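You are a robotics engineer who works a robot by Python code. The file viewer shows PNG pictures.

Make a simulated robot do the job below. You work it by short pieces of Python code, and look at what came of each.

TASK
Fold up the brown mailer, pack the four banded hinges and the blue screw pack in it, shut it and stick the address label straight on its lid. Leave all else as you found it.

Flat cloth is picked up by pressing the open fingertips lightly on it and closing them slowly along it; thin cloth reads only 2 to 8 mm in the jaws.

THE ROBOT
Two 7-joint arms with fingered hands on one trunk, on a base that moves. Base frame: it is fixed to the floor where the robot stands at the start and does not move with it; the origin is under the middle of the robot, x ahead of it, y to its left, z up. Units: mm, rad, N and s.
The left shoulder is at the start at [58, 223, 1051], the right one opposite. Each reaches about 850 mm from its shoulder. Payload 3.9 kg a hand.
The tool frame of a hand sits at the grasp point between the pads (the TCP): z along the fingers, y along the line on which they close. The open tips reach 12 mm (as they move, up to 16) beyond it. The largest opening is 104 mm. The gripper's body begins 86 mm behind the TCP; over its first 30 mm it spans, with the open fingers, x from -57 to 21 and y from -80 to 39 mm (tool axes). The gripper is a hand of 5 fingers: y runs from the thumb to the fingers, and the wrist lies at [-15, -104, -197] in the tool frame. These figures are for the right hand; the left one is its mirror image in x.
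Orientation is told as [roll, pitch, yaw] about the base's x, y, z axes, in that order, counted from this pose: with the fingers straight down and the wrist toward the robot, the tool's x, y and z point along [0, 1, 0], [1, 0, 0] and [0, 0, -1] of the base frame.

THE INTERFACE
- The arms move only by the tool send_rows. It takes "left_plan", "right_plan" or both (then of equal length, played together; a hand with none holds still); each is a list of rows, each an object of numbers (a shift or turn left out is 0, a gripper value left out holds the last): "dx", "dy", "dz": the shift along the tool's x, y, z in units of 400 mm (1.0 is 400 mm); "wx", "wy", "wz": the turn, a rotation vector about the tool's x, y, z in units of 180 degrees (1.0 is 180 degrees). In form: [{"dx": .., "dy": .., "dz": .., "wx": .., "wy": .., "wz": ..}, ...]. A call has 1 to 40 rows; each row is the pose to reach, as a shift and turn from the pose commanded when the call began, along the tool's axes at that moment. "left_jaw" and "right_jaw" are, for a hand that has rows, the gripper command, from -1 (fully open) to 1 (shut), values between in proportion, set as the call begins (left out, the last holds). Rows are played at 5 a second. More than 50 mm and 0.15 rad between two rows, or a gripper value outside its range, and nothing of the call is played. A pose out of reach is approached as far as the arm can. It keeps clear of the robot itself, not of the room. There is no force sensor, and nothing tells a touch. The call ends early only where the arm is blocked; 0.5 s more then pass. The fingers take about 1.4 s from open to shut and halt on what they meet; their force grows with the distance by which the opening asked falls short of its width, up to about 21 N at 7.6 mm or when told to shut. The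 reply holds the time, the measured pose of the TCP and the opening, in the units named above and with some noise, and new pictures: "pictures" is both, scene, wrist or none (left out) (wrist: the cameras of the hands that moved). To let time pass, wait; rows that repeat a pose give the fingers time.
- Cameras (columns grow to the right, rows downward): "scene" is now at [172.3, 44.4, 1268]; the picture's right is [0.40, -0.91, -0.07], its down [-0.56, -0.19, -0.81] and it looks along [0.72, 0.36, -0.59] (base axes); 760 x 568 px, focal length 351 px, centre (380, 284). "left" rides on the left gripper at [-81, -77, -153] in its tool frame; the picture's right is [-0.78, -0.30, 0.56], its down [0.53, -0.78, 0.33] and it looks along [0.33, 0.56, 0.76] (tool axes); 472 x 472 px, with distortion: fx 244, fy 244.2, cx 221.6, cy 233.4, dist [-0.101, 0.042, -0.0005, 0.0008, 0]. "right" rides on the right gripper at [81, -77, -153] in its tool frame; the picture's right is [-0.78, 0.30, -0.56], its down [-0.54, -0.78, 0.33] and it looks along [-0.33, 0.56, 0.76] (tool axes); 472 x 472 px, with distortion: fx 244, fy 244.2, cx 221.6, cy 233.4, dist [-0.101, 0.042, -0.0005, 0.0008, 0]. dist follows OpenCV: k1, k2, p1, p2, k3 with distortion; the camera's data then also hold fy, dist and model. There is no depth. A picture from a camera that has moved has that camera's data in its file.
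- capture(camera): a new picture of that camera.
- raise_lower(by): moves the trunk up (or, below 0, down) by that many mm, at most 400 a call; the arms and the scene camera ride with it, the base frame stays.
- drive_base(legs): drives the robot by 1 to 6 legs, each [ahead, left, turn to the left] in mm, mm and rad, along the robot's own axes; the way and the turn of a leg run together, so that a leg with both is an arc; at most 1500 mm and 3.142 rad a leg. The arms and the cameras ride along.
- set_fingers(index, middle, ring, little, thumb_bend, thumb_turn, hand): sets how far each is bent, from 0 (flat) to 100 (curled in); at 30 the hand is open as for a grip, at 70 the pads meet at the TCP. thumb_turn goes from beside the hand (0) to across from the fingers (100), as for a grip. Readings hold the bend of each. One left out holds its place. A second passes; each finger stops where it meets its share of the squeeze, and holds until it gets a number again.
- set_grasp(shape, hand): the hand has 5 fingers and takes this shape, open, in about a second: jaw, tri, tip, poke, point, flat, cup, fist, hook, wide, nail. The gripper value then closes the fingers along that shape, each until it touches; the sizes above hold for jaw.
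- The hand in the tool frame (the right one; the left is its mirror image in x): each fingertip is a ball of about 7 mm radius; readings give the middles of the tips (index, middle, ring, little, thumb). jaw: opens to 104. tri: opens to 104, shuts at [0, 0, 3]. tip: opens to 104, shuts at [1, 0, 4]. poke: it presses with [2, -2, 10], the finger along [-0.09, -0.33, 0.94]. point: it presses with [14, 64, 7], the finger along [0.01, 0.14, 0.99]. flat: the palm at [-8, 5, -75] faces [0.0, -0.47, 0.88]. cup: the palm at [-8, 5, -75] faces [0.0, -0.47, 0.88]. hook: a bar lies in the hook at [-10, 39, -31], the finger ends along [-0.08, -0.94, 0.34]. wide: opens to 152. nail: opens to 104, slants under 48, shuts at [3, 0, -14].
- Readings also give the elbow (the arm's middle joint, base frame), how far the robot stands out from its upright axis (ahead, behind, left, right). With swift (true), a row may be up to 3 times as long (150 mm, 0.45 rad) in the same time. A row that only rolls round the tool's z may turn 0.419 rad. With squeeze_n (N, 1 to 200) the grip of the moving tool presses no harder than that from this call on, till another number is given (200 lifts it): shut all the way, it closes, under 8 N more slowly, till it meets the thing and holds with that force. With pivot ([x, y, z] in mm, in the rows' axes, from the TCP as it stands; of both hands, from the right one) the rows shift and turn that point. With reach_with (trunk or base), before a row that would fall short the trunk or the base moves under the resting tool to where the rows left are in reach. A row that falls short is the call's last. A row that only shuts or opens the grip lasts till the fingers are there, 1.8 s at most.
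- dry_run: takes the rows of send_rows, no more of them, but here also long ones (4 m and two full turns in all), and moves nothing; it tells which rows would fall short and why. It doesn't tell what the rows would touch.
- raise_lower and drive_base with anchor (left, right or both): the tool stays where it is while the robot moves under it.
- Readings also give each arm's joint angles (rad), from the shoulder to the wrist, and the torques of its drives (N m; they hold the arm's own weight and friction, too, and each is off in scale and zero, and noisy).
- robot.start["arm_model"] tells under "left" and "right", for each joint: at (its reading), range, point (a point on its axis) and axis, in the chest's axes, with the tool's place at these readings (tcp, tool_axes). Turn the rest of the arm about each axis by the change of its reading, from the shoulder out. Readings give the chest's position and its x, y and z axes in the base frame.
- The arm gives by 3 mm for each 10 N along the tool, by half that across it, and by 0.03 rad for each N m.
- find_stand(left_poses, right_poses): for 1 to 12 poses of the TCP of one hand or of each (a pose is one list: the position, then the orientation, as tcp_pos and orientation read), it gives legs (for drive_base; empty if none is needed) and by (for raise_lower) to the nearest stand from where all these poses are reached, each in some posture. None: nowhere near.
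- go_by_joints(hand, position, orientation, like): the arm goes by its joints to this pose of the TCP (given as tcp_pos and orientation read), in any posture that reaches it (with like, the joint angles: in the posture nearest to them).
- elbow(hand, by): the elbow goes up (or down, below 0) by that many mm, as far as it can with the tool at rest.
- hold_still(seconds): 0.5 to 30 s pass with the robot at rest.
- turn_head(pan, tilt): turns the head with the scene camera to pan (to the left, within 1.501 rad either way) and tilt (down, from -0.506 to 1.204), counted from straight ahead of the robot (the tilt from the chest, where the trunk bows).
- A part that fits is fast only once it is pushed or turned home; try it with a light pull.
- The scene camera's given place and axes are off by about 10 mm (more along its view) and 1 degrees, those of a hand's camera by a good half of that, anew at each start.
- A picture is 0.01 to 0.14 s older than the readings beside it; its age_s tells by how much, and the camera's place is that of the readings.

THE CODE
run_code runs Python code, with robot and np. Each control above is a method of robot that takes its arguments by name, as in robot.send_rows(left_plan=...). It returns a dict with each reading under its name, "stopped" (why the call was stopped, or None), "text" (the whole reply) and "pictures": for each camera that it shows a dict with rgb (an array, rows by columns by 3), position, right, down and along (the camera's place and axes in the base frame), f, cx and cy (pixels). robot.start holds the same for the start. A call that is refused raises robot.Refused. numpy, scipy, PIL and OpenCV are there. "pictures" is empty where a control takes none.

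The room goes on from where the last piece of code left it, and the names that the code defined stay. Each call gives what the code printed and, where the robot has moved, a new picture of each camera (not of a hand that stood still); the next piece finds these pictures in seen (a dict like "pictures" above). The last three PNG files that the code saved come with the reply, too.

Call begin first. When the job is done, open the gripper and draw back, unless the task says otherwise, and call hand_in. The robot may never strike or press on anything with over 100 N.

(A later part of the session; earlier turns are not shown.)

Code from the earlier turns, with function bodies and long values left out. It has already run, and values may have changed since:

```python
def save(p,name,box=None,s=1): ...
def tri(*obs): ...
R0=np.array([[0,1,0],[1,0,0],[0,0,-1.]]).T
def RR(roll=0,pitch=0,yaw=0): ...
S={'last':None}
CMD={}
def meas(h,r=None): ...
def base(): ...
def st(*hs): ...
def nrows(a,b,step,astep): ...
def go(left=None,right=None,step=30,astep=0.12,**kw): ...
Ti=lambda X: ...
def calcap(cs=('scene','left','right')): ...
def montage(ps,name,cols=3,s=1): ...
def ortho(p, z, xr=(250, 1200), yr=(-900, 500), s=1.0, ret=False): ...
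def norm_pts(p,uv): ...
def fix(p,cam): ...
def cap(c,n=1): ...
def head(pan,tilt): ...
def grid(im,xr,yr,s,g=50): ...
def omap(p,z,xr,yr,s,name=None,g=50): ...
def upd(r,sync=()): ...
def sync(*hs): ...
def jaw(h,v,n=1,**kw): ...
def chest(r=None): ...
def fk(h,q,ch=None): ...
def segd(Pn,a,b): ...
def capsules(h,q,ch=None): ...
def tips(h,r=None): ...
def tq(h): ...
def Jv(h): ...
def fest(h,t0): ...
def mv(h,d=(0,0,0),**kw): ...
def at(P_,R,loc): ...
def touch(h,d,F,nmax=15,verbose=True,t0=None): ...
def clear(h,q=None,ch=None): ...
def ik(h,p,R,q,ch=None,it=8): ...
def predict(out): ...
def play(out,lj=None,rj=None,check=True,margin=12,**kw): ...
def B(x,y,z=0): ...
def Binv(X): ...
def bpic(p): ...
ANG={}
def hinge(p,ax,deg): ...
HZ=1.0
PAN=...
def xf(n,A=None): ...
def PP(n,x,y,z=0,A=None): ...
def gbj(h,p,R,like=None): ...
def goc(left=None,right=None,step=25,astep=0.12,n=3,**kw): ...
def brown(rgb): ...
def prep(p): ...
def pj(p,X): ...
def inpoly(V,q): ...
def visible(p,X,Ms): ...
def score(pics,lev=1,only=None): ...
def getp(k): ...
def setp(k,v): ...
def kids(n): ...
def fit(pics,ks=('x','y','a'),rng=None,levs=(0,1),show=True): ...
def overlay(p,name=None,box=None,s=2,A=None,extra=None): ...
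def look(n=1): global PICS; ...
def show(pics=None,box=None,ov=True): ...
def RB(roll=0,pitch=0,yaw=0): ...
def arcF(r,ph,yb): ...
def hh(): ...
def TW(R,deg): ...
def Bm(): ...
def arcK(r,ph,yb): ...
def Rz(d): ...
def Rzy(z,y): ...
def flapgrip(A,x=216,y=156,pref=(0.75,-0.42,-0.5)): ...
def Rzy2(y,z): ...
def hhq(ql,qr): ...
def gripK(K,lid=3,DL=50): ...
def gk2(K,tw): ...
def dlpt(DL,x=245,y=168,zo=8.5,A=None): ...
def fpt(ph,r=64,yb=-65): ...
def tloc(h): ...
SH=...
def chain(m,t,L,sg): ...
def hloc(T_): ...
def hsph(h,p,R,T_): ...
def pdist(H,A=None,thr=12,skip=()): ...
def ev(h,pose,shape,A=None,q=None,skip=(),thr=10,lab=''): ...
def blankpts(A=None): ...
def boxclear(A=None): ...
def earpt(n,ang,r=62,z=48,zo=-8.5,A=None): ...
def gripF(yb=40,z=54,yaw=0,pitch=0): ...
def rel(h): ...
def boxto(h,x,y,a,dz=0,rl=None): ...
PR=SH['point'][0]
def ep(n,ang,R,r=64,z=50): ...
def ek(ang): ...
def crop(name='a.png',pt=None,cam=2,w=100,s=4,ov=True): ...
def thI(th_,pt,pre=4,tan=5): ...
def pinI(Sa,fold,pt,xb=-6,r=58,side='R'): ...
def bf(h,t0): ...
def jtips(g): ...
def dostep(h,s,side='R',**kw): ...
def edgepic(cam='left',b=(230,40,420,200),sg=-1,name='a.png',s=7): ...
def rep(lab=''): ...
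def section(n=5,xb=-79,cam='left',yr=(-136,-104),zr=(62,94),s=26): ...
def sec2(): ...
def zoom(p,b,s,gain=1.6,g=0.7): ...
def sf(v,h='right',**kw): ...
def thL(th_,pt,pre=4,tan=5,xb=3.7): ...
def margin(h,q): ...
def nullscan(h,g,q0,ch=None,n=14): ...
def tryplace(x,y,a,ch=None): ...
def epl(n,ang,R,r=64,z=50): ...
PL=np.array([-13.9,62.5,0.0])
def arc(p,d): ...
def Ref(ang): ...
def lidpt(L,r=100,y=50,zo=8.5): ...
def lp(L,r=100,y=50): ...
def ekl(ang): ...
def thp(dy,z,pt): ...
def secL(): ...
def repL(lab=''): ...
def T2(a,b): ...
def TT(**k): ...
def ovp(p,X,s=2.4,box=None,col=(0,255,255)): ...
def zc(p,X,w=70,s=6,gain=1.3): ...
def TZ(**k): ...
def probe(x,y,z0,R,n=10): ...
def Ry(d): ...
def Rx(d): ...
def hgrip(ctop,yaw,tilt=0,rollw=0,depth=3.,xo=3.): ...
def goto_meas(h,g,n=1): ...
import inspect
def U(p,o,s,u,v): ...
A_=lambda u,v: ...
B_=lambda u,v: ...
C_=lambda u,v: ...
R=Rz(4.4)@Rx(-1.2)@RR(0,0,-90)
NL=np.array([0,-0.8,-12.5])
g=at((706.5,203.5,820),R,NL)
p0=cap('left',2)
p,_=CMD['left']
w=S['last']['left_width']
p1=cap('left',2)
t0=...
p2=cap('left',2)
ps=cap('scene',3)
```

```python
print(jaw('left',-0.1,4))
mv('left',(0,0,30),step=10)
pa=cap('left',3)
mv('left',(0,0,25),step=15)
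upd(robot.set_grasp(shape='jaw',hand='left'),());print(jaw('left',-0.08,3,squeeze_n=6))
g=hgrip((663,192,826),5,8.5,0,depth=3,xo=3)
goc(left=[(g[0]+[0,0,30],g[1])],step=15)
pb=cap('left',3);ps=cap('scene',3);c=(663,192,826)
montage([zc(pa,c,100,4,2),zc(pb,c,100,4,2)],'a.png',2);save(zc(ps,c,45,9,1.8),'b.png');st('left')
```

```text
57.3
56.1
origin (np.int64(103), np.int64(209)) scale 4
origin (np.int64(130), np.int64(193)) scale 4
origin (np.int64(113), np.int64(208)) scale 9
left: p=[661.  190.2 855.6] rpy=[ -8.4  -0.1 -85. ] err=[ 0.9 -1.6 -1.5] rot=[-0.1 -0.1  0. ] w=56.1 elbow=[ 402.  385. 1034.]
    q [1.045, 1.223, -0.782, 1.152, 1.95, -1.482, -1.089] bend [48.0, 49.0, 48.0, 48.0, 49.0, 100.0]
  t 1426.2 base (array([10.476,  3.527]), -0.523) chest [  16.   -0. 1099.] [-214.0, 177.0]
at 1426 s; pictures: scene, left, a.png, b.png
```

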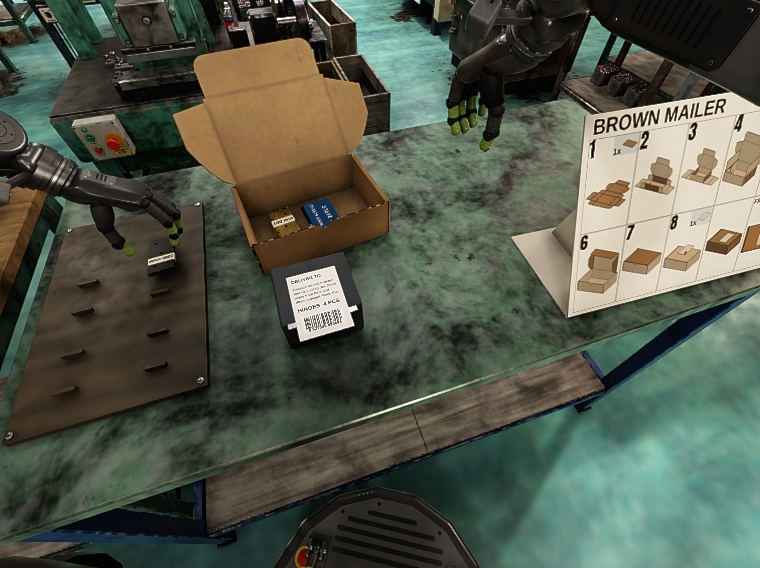

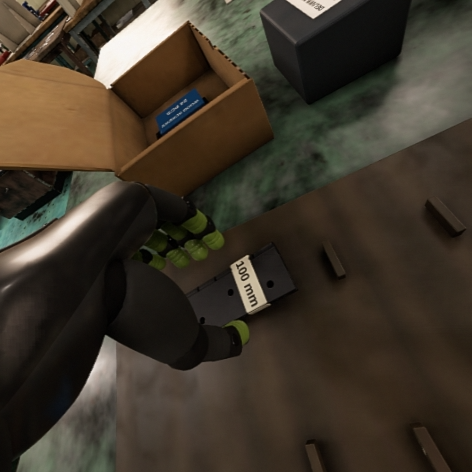

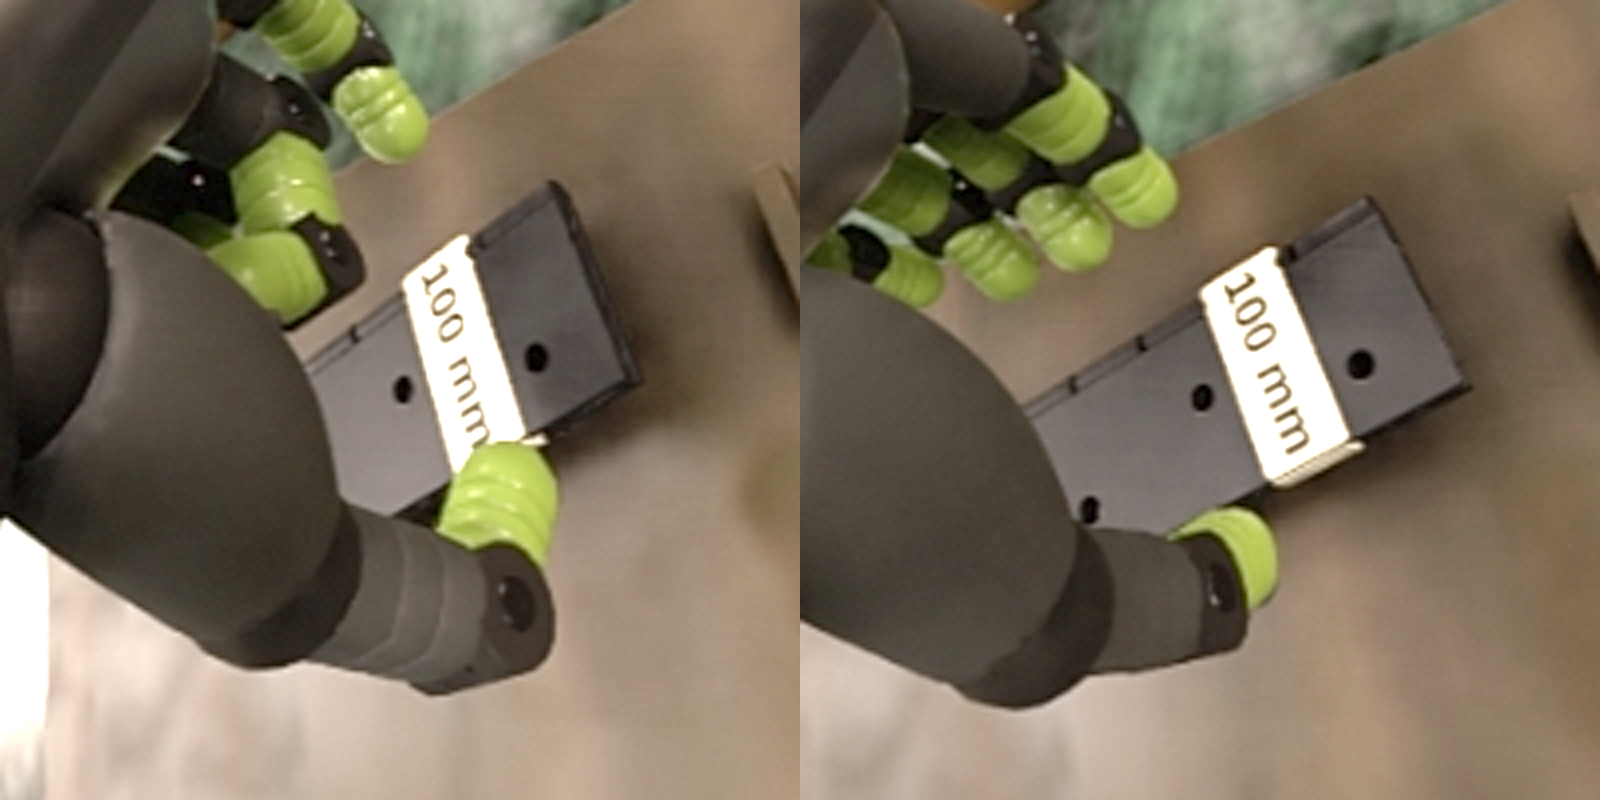

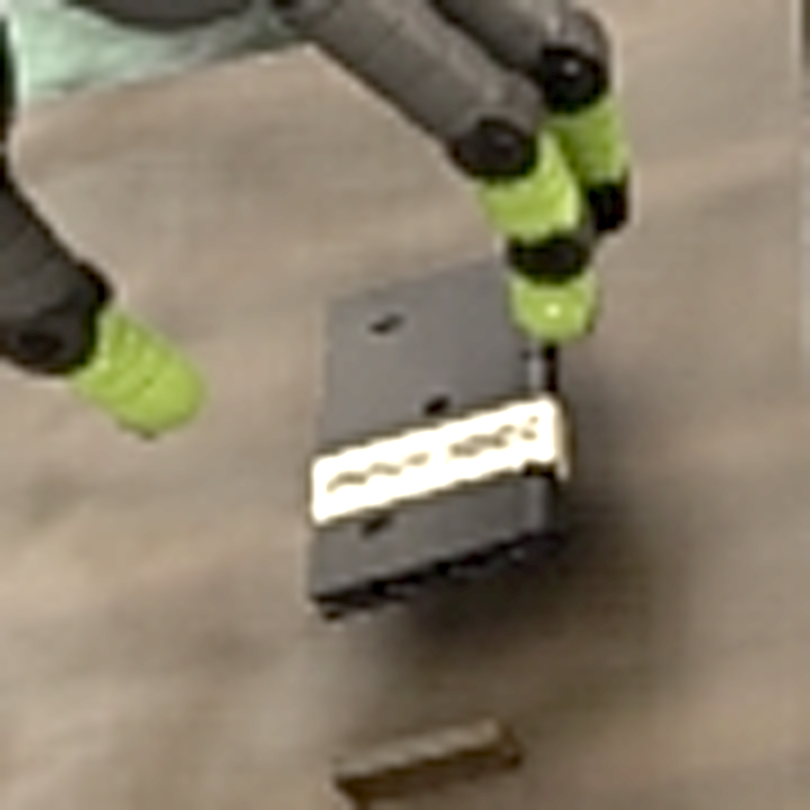

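```python
B_=lambda u,v:U(pb,(130,193),4,u-800,v);C_=lambda u,v:U(ps,(113,208),9,u,v)
Hs=[tri(B_(*a),C_(*c)) for a,c in [((1360,364),(374,526)),((1202,397),(437,406)),((1089,511),(385,324))]]
for x in Hs: print(x[0].round(1),x[1])
d=Hs[2][0]-Hs[0][0];yaw=np.degrees(np.arctan2(d[1],d[0]));tilt=-np.degrees(np.arcsin(d[2]/np.linalg.norm(d)));print(yaw,tilt)
c=Hs[1][0]+Rz(yaw)@[0,1.0,0]
g=hgrip(c,yaw,tilt,0,depth=3,xo=3)
goto_meas('left',(g[0]+[0,0,4],g[1]));t0=tq('left');print(tips('left').round(1))
e=CMD['left'][0]-meas('left')[0];go(left=(g[0]+e,None),step=4);print(tips('left').round(1),fest('left',t0).round(1))
p0=cap('left',2);save(zoom(p0,(100,100,380,380),3,1.6),'a.png')
```

```text
[629.9 196.8 830. ] [0.5, 0.5]
[664.6 189.3 824.7] [0.9, 0.9]
[697.2 202.7 820.5] [0.9, 0.9]
4.9845384117587015 8.047239858892064
[[658.5 154.1 825.8]
 [674.6 156.7 822.3]
 [692.7 157.1 824.3]
 [708.4 157.3 834.5]
 [658.8 226.2 825.9]]
[[658.1 152.3 824.3]
 [674.2 154.8 820.8]
 [692.3 155.2 822.8]
 [708.  155.4 833. ]
 [658.4 224.4 824.4]] [-0.1  0.6  1.8]
at 1429 s; pictures: scene, left, a.png
```

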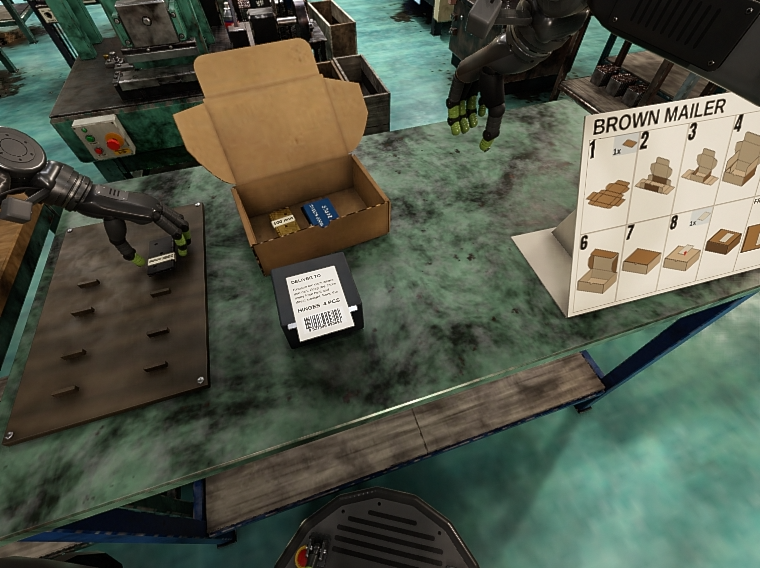

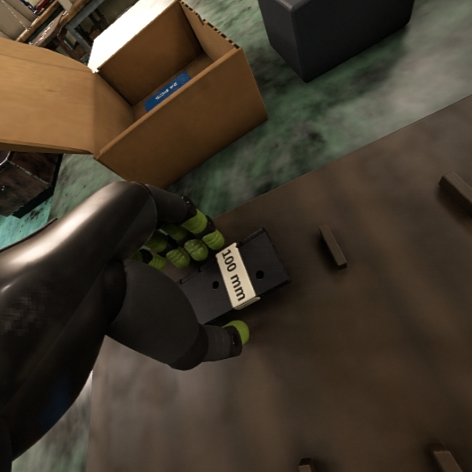

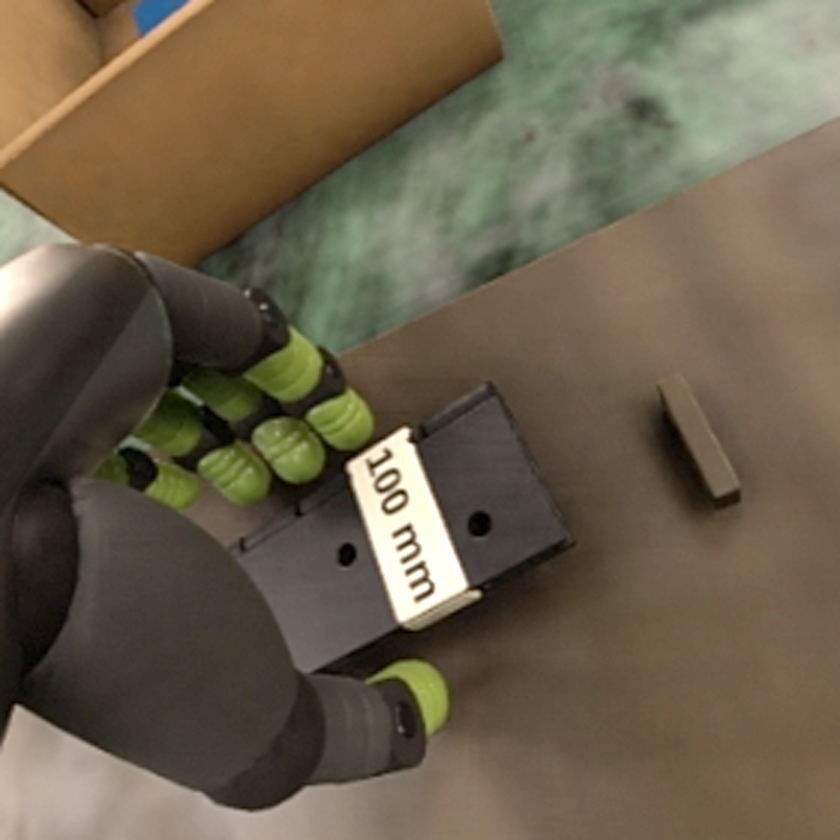

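```python
mv('left',(0,0,-1.0),check=False)
w=jaw('left',1,2,squeeze_n=6);print(w,S['last']['left_fingertips'],tips('left')[:,2].round(1))
if w>36:
    w=jaw('left',1,2,squeeze_n=10);print(w);t0=tq('left')
    for d in (4,6,12):
        if w>35:
            mv('left',(0,0,d),step=4);w=S['last']['left_width'];print(w,fest('left',t0).round(1),tips('left')[:,2].round(1))
p2=cap('left',2);montage([zoom(p0,(100,100,380,380),3,1.6),zoom(p2,(100,100,380,380),3,1.6)],'a.png',2)
```

```text
38.7 [[-5.6, 26.3, 4.1], [11.8, 27.4, 4.0], [28.5, 26.3, 0.6], [42.8, 22.7, -12.6], [0.1, -28.8, 3.0]] [822.7 820.2 821.2 832.2 822.9]
38.2
38.2 [-0.3  0.4 -2.4] [824.7 822.7 824.  834.5 825.1]
38.2 [ 0.4 -0.5 -3.8] [833.8 831.8 833.1 843.6 834.2]
38.2 [-0.4 -0.5 -2.2] [844.3 842.3 843.6 854.1 844.7]
at 1435 s; pictures: scene, left, a.png
```

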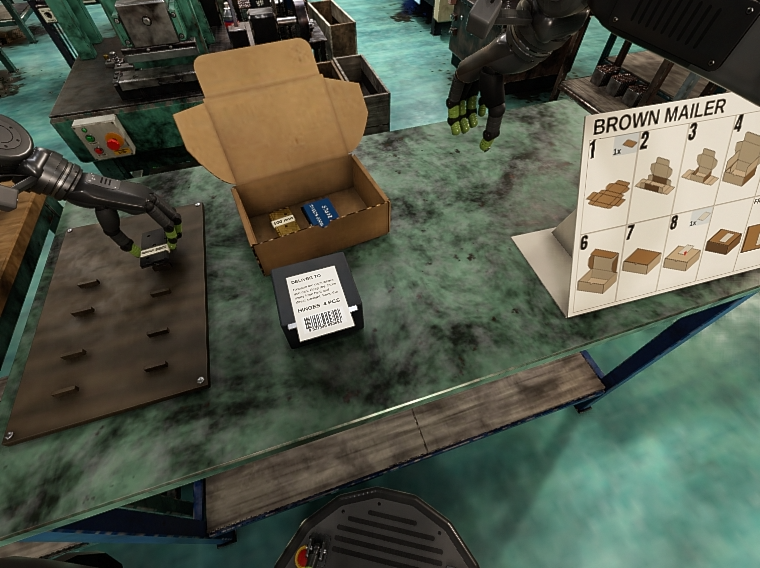

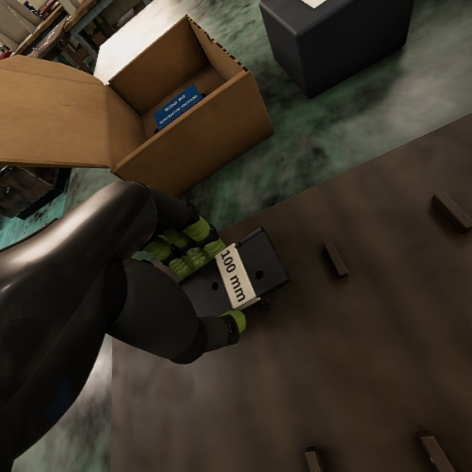

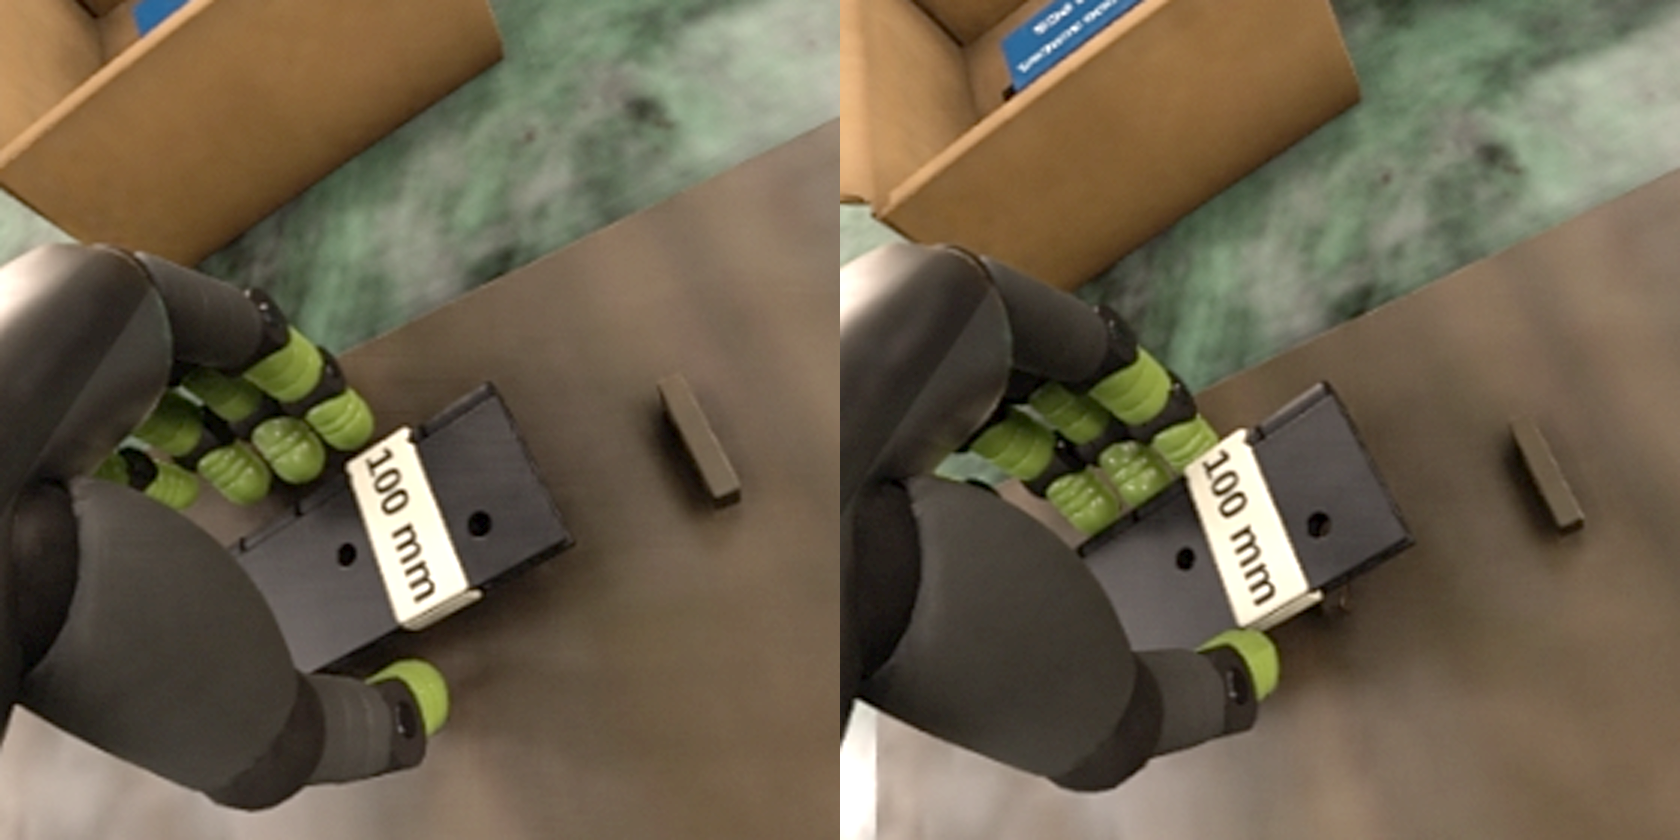

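```python
R=RB(0,0,-90)
goc(left=[(CMD['left'][0]+[0,0,25],None),((645,150,925),R),(B(2,70,125),R),(B(2,54,110),R),(B(3,54,45),R)],step=16,astep=0.06)
print(S['last']['left_width'],Binv(meas('left')[0]))
go(left=(B(4,54,35),R),step=8)
t=touch('left',(0,0,-1.5),3.0,9)
print(Binv(meas('left')[0]),S['last']['left_width'])
look(1);SBOX=(140,20,440,300);show()
```

```text
37.4 [ 2.832 52.832 44.456]
  [666.295 -38.772 831.944] [827.4 828.4 831.4 844.  829.6] [ 0.8 -0.7 -1.3]
  [666.295 -38.772 830.444] [826.1 827.1 830.1 842.7 828.3] [ 0.6 -0.4 -0.8]
  [666.295 -38.772 828.944] [823.5 824.5 827.5 840.1 824.7] [ 0.6 -0.7 -1.8]
  [666.295 -38.772 827.444] [822.7 822.8 826.7 839.3 823.9] [ 0.5 -0.1 -1.6]
  [666.295 -38.772 825.944] [820.7 820.8 824.7 837.3 821.9] [ 0.6 -0.9 -1. ]
  [666.295 -38.772 824.444] [820.3 820.4 824.3 836.9 821.5] [ 0.1 -0.5  1.4]
  [666.295 -38.772 822.944] [820.5 820.6 824.6 837.2 821.7] [-0.   0.4  4.5]
[ 4.05  53.714 26.156] 37.7
at 1448 s; pictures: scene, left, a.png, b.png
```

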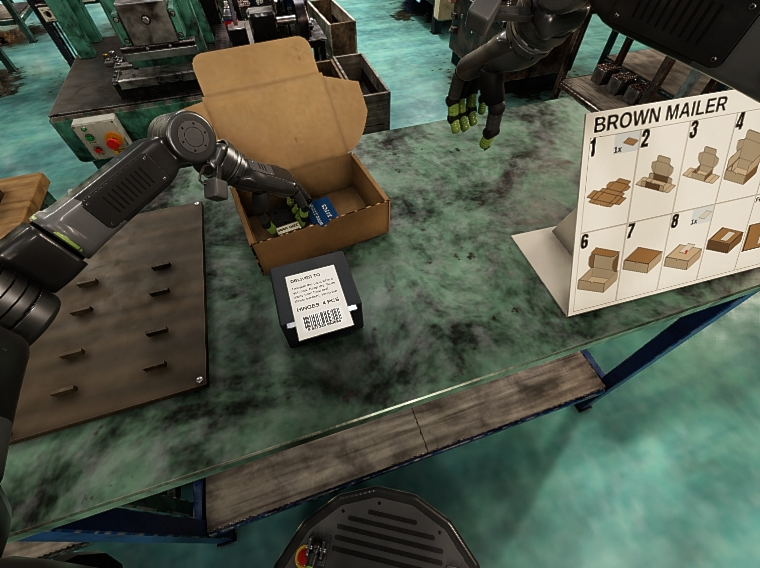

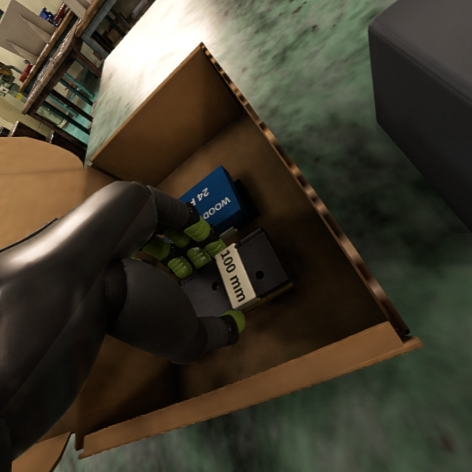

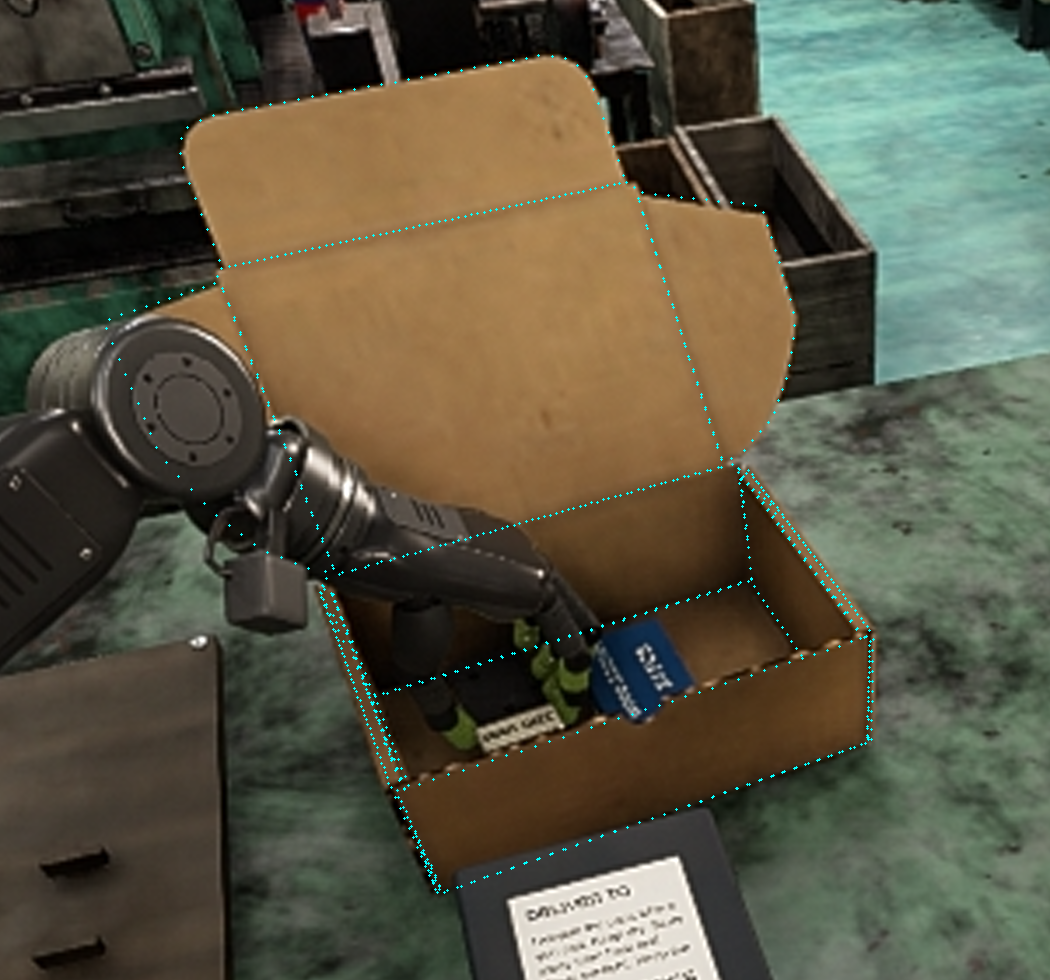

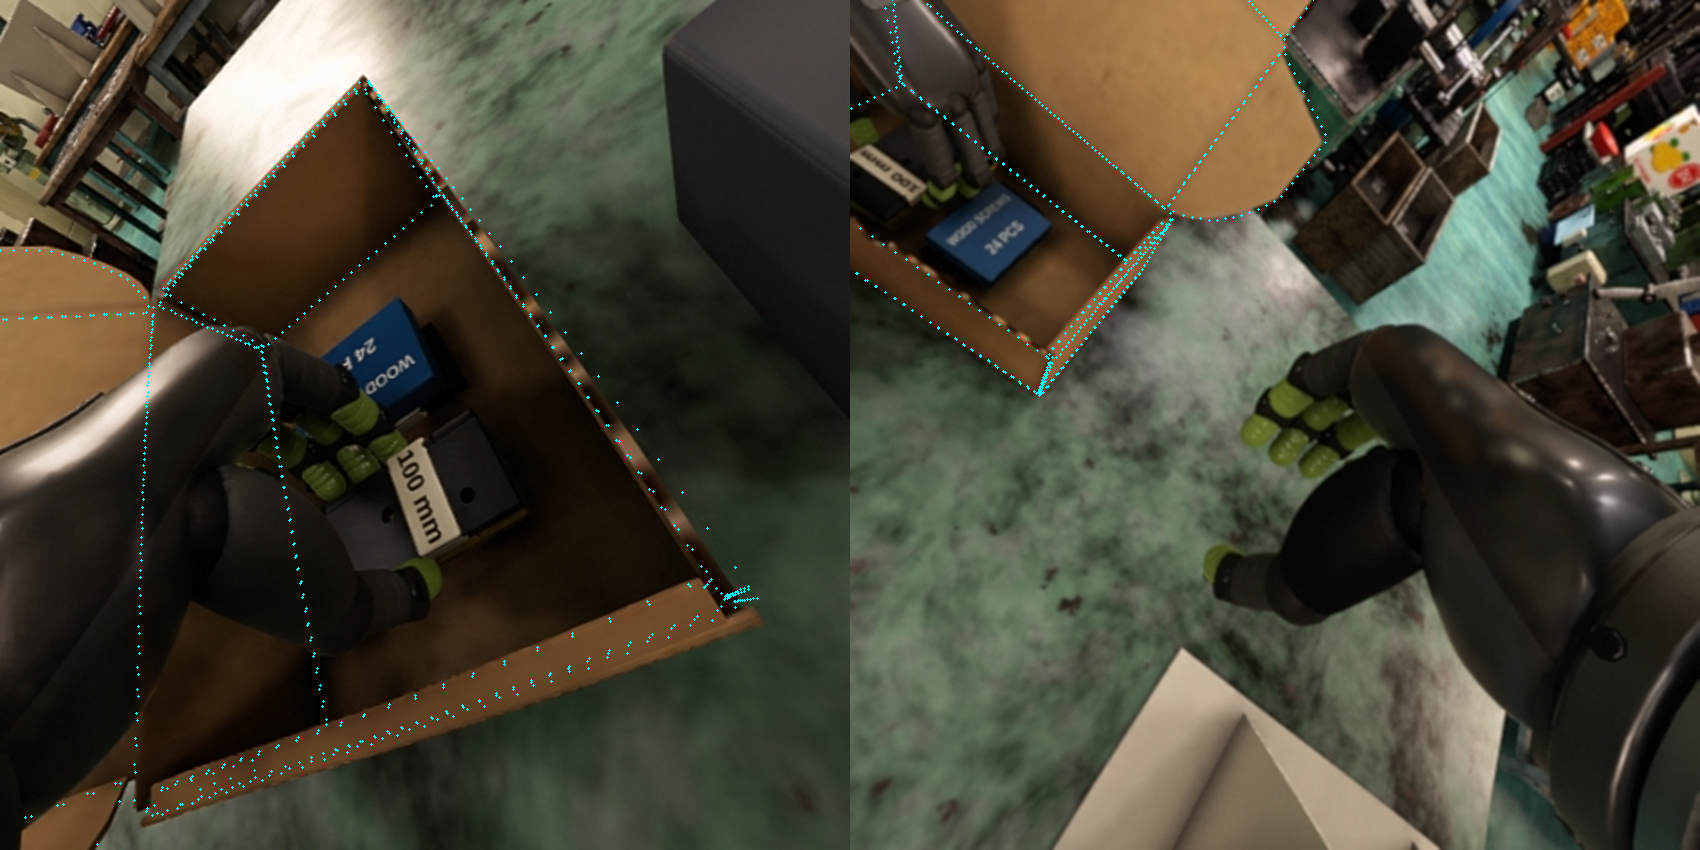

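```python
mv('left',(0,0,2),check=False)
print(jaw('left',0.0,3))
go(left=(B(4,53,60),R),step=10)
p1=cap('left',2)
goc(left=[(B(0,55,125),R),((610,140,960),RR(0,0,-60))],step=25)
save(zoom(p1,(60,60,420,420),2.5,1.5),'c.png')
pc=head(-0.45,0.6);pc=cap('scene',4);save(pc,'a.png',s=2)
```

```text
52.0
at 1457 s; pictures: scene, left, c.png, a.png
```

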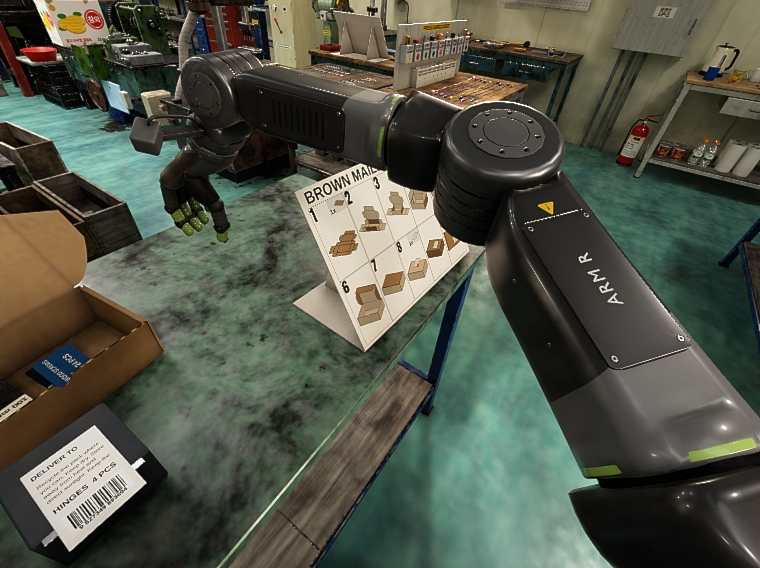

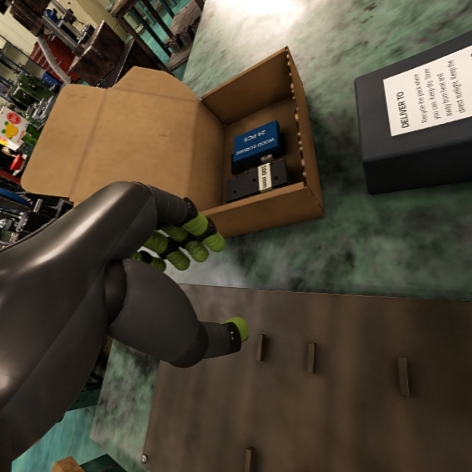

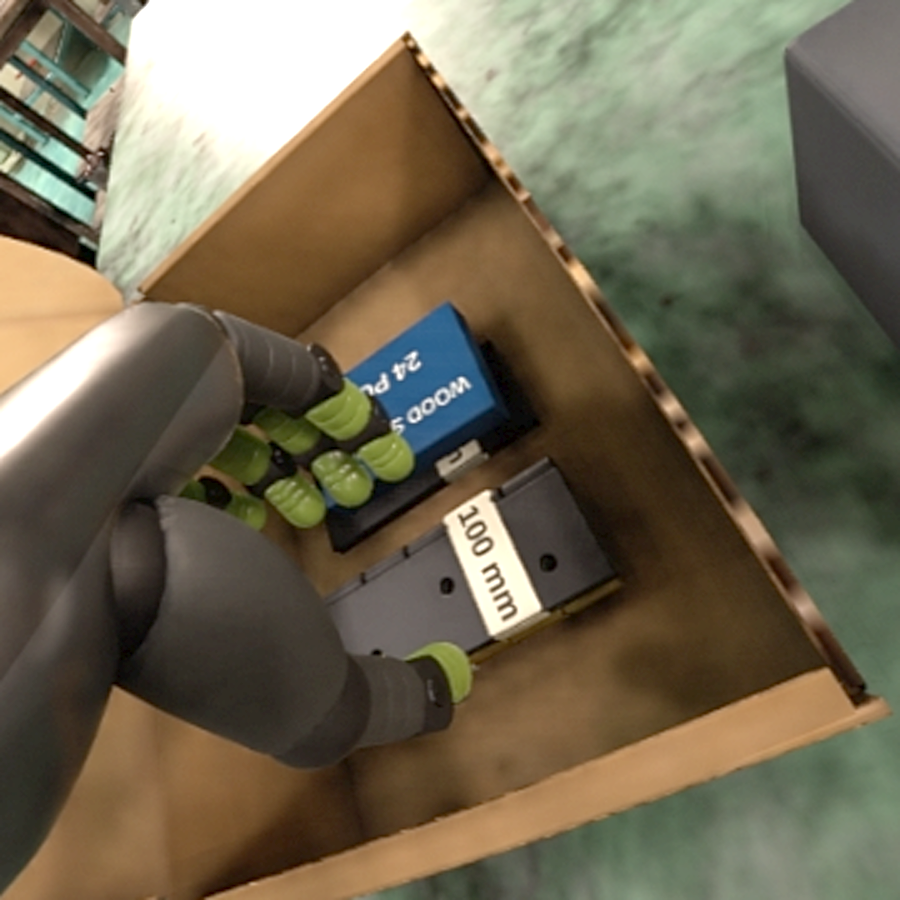

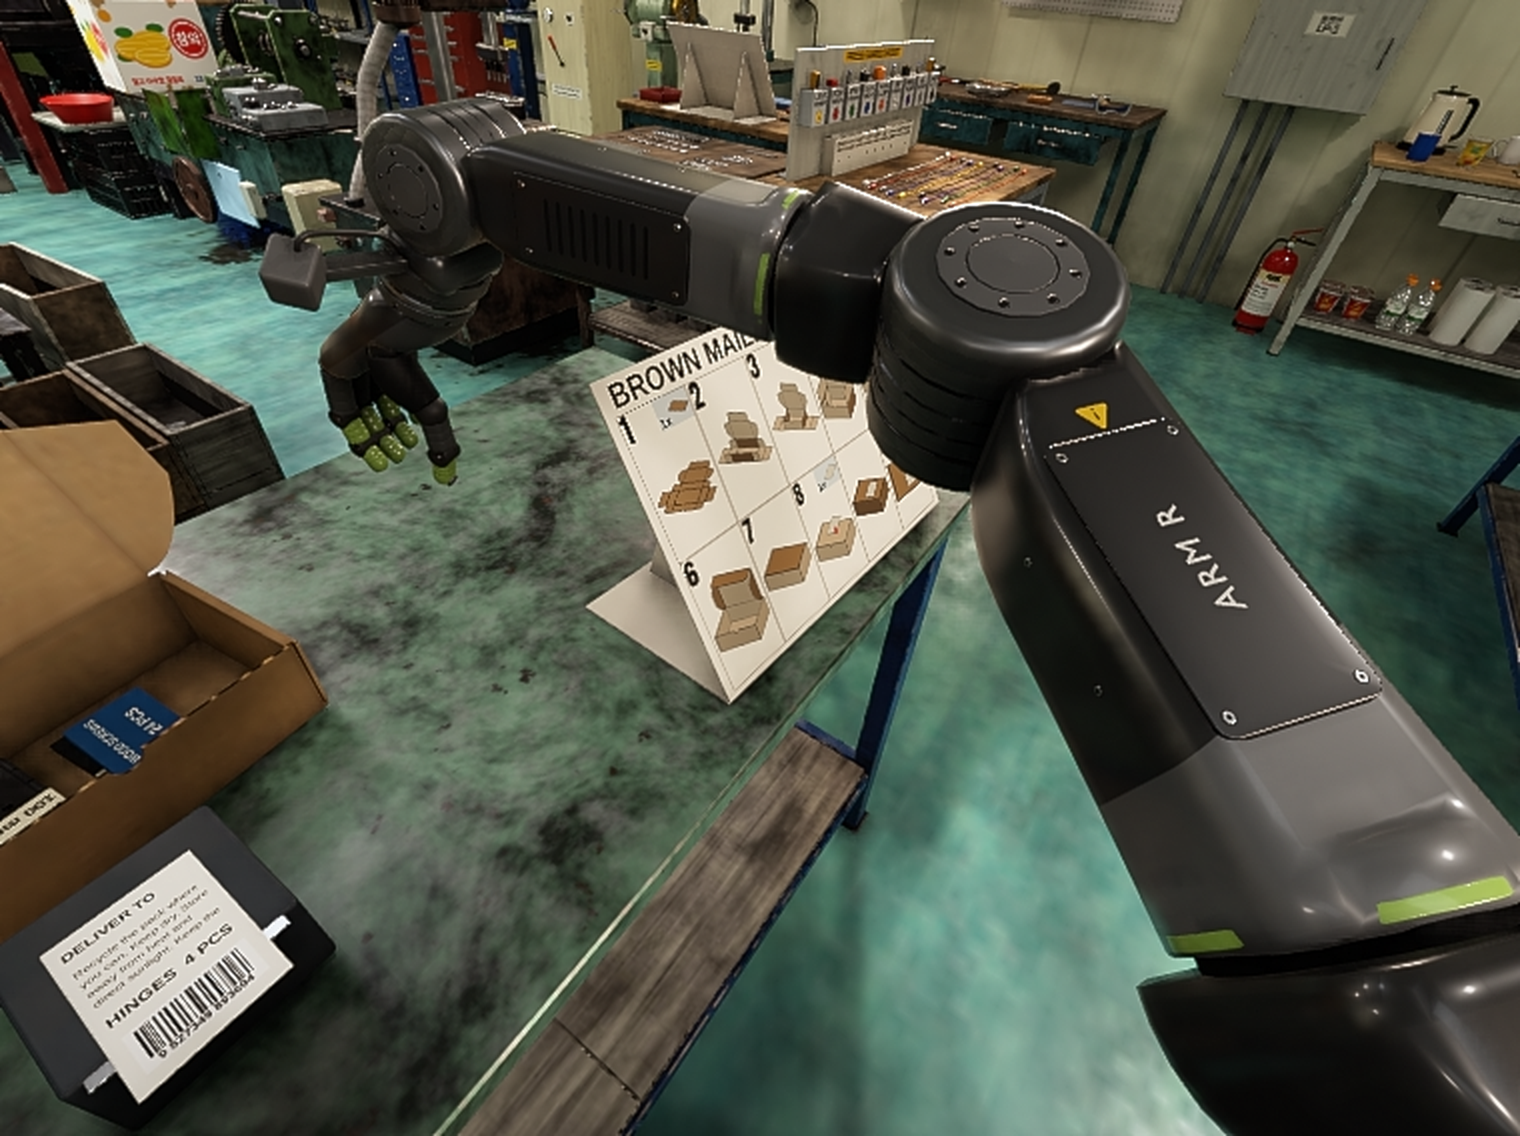

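```python
head(0.2,0.8)
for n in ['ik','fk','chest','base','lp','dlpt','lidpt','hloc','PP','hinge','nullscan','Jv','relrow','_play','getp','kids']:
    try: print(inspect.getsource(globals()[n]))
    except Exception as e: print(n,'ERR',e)
for k in PAN: print(k,PAN[k])
print(HZ,SH['point'],R0,S['last']['chest axes'])
```

```text
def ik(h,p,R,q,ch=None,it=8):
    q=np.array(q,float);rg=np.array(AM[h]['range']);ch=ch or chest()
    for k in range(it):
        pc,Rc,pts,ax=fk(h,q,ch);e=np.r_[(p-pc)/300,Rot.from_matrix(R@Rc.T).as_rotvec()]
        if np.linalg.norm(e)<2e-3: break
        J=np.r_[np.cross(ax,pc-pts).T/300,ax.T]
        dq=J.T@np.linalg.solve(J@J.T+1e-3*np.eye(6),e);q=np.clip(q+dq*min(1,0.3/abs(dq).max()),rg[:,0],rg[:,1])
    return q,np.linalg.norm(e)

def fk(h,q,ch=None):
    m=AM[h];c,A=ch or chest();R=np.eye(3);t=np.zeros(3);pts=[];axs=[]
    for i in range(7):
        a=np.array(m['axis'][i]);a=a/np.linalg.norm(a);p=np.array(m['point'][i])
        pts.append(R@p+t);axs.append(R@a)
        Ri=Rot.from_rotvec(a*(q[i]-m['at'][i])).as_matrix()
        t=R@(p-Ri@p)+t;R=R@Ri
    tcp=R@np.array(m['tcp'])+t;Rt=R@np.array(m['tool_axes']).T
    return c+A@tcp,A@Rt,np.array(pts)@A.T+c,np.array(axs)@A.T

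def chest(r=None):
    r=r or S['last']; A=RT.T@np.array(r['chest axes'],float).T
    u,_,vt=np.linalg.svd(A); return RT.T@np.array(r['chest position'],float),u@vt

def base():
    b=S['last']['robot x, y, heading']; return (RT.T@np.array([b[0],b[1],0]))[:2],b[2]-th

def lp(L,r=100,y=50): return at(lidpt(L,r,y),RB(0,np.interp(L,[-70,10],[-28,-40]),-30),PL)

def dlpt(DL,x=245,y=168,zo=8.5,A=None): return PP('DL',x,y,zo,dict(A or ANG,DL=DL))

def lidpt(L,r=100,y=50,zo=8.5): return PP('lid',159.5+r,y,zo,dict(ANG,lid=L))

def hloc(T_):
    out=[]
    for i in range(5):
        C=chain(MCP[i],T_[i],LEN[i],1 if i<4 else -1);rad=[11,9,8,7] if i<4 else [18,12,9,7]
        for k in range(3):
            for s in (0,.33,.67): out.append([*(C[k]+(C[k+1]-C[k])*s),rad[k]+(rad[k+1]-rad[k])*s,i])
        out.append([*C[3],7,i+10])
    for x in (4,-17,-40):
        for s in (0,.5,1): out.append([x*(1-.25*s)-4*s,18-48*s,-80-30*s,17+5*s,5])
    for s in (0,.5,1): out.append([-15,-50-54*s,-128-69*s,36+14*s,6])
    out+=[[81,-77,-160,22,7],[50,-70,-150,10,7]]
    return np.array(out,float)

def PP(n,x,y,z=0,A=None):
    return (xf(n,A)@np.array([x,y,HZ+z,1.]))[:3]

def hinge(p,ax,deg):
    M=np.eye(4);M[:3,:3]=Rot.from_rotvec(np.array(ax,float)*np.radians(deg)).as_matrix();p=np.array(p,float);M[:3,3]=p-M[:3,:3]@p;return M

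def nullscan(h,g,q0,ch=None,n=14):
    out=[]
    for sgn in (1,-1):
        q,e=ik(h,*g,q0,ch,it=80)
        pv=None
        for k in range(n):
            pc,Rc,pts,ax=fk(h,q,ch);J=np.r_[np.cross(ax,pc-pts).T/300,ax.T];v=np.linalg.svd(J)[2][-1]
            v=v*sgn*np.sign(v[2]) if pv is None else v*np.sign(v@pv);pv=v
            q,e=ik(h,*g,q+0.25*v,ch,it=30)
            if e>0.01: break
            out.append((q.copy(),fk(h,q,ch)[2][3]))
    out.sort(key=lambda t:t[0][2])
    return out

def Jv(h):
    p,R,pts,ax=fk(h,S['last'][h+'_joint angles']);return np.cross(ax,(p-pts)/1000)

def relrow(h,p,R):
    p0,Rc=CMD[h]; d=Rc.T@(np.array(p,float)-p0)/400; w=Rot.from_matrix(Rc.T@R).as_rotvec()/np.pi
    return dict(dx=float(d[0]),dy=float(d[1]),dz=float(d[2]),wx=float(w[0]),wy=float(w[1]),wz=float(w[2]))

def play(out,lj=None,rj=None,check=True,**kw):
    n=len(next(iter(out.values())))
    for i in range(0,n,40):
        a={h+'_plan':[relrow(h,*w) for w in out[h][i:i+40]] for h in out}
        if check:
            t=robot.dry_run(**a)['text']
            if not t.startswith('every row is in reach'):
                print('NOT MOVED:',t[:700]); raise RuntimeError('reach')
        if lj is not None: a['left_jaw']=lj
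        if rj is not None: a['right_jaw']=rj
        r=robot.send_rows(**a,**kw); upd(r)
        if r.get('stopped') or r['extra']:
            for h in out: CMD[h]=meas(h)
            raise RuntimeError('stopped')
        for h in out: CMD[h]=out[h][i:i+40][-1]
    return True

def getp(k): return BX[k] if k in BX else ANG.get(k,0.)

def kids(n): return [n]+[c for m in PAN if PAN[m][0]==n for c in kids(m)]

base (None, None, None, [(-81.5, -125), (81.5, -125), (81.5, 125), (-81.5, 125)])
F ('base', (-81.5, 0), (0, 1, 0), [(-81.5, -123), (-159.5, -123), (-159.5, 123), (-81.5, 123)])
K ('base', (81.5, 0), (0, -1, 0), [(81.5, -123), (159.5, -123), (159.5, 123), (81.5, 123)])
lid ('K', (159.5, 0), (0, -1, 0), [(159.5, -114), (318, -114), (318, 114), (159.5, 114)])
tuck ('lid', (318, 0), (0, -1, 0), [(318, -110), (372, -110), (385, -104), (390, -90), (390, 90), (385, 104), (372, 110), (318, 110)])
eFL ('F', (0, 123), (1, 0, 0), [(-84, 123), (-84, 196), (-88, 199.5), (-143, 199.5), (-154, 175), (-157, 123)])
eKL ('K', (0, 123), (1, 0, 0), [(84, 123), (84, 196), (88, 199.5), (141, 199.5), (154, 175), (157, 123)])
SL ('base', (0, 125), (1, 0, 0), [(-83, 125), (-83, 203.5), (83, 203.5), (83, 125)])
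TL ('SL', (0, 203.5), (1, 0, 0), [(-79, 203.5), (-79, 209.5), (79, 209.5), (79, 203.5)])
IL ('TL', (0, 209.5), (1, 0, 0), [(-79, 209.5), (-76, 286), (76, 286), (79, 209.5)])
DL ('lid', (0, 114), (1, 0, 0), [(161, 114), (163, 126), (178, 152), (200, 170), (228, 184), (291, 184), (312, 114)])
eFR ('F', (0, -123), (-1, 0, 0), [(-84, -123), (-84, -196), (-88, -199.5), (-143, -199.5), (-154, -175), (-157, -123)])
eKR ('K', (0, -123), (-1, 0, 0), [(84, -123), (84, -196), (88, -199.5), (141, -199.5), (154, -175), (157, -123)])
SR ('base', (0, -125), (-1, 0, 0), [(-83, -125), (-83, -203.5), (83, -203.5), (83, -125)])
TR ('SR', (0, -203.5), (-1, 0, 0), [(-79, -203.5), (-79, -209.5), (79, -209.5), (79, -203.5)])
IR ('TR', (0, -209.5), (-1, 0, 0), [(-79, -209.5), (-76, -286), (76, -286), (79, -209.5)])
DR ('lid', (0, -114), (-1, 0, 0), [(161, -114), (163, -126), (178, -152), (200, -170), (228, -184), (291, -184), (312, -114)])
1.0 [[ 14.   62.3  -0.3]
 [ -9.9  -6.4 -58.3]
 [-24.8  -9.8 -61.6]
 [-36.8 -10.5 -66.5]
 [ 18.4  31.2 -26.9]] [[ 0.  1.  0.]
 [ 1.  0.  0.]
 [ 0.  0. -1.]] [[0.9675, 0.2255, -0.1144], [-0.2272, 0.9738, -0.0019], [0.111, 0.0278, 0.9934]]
at 1458 s; pictures: scene
```

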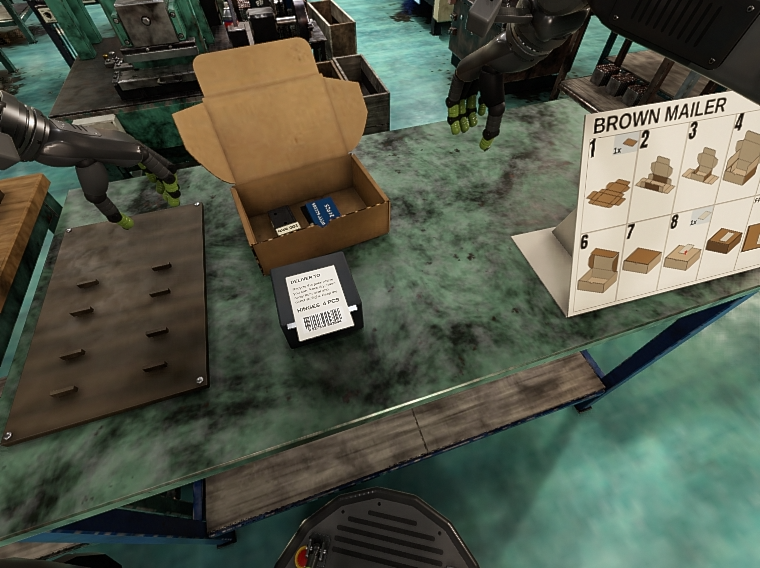

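```python
def chat(bx,by,hd):
    c,A=chest();b,h0=base();Q=Rz(np.degrees(hd-h0));return (np.r_[bx,by,0]+Q@(c-np.r_[b,0]),Q@A)
TIP={'left':np.array(PL,float),'right':np.array(PR,float)};print(TIP)
def fpt(h,A,s=105,d=45,off=9.3):
    sg=1 if h=='left' else -1;return PP('DL' if h=='left' else 'DR',159.5+s,sg*(114+d),-off,A)
def AA(**k): return dict(ANG,**k)
def mind(h,pose,A,shape='point',skip=(10,)):
    H=hsph(h,*pose,SH[shape]);H=np.delete(H,[8,9],0);r=pdist(H,A,thr=60);k=min(r,key=lambda n:r[n][0]) if r else None
    return (r[k][0],k,r[k][1]) if k else (60,None,None)
Q0={'left':np.array([1.3,0.9,-1.0,1.2,1.4,-0.8,0.]),'right':np.array([1.9,0.3,-1.8,1.2,1.8,-0.8,0.3])}
def scan(h,P_,A,ch,rolls=(-60,-30,0,30,60),pitches=(-80,-65,-50,-35,-20),yaws=(15,30,45,60,75),top=8):
    sg=-1 if h=='left' else 1;out=[]
    for ro in rolls:
      for pi in pitches:
        for ya in yaws:
            R=RB(0,pi,sg*ya)@Rz(sg*ro);g=at(P_,R,TIP[h]);m=mind(h,g,A)
            if m[0]<1: continue
            q,e=ik(h,*g,Q0[h],ch,it=40)
            if e>0.005: continue
            out.append((m,ro,pi,ya,q.round(1),clear(h,q,ch)))
    out.sort(key=lambda t:-min(t[0][0],6)-min(t[5].min(),60)/20-min(t[4][3],0.9)*4)
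    for o in out[:top]: print('  ',o)
    print('   n',len(out))
ch1=chat(15,-100,0.0)
import time;t=time.time()
for h,A in [('left',AA()),('right',AA(lid=10,DL=50))]:
    P_=fpt(h,A,110,45 if h=='left' else 58);print(h,P_.round());scan(h,P_,A,ch1)
print(time.time()-t)
```

```text
{'left': array([-13.9,  62.5,   0. ]), 'right': array([14. , 62.3, -0.3])}
left [800.  81. 971.]
   ((1, 'DL', 0), 60, -50, 75, array([ 1.2,  0.6, -0.9,  1.1,  1.6, -0.5,  0.1]), array([573, 210,  93]))
   ((1, 'DL', 0), 30, -50, 75, array([ 1.3,  0.4, -0.6,  0.4,  2.1, -1. , -1.2]), array([602, 202,  88]))
   n 2
right [ 788. -251.  987.]
   n 0
3.7344002723693848
at 1458 s; pictures: none, as the robot has not moved
```

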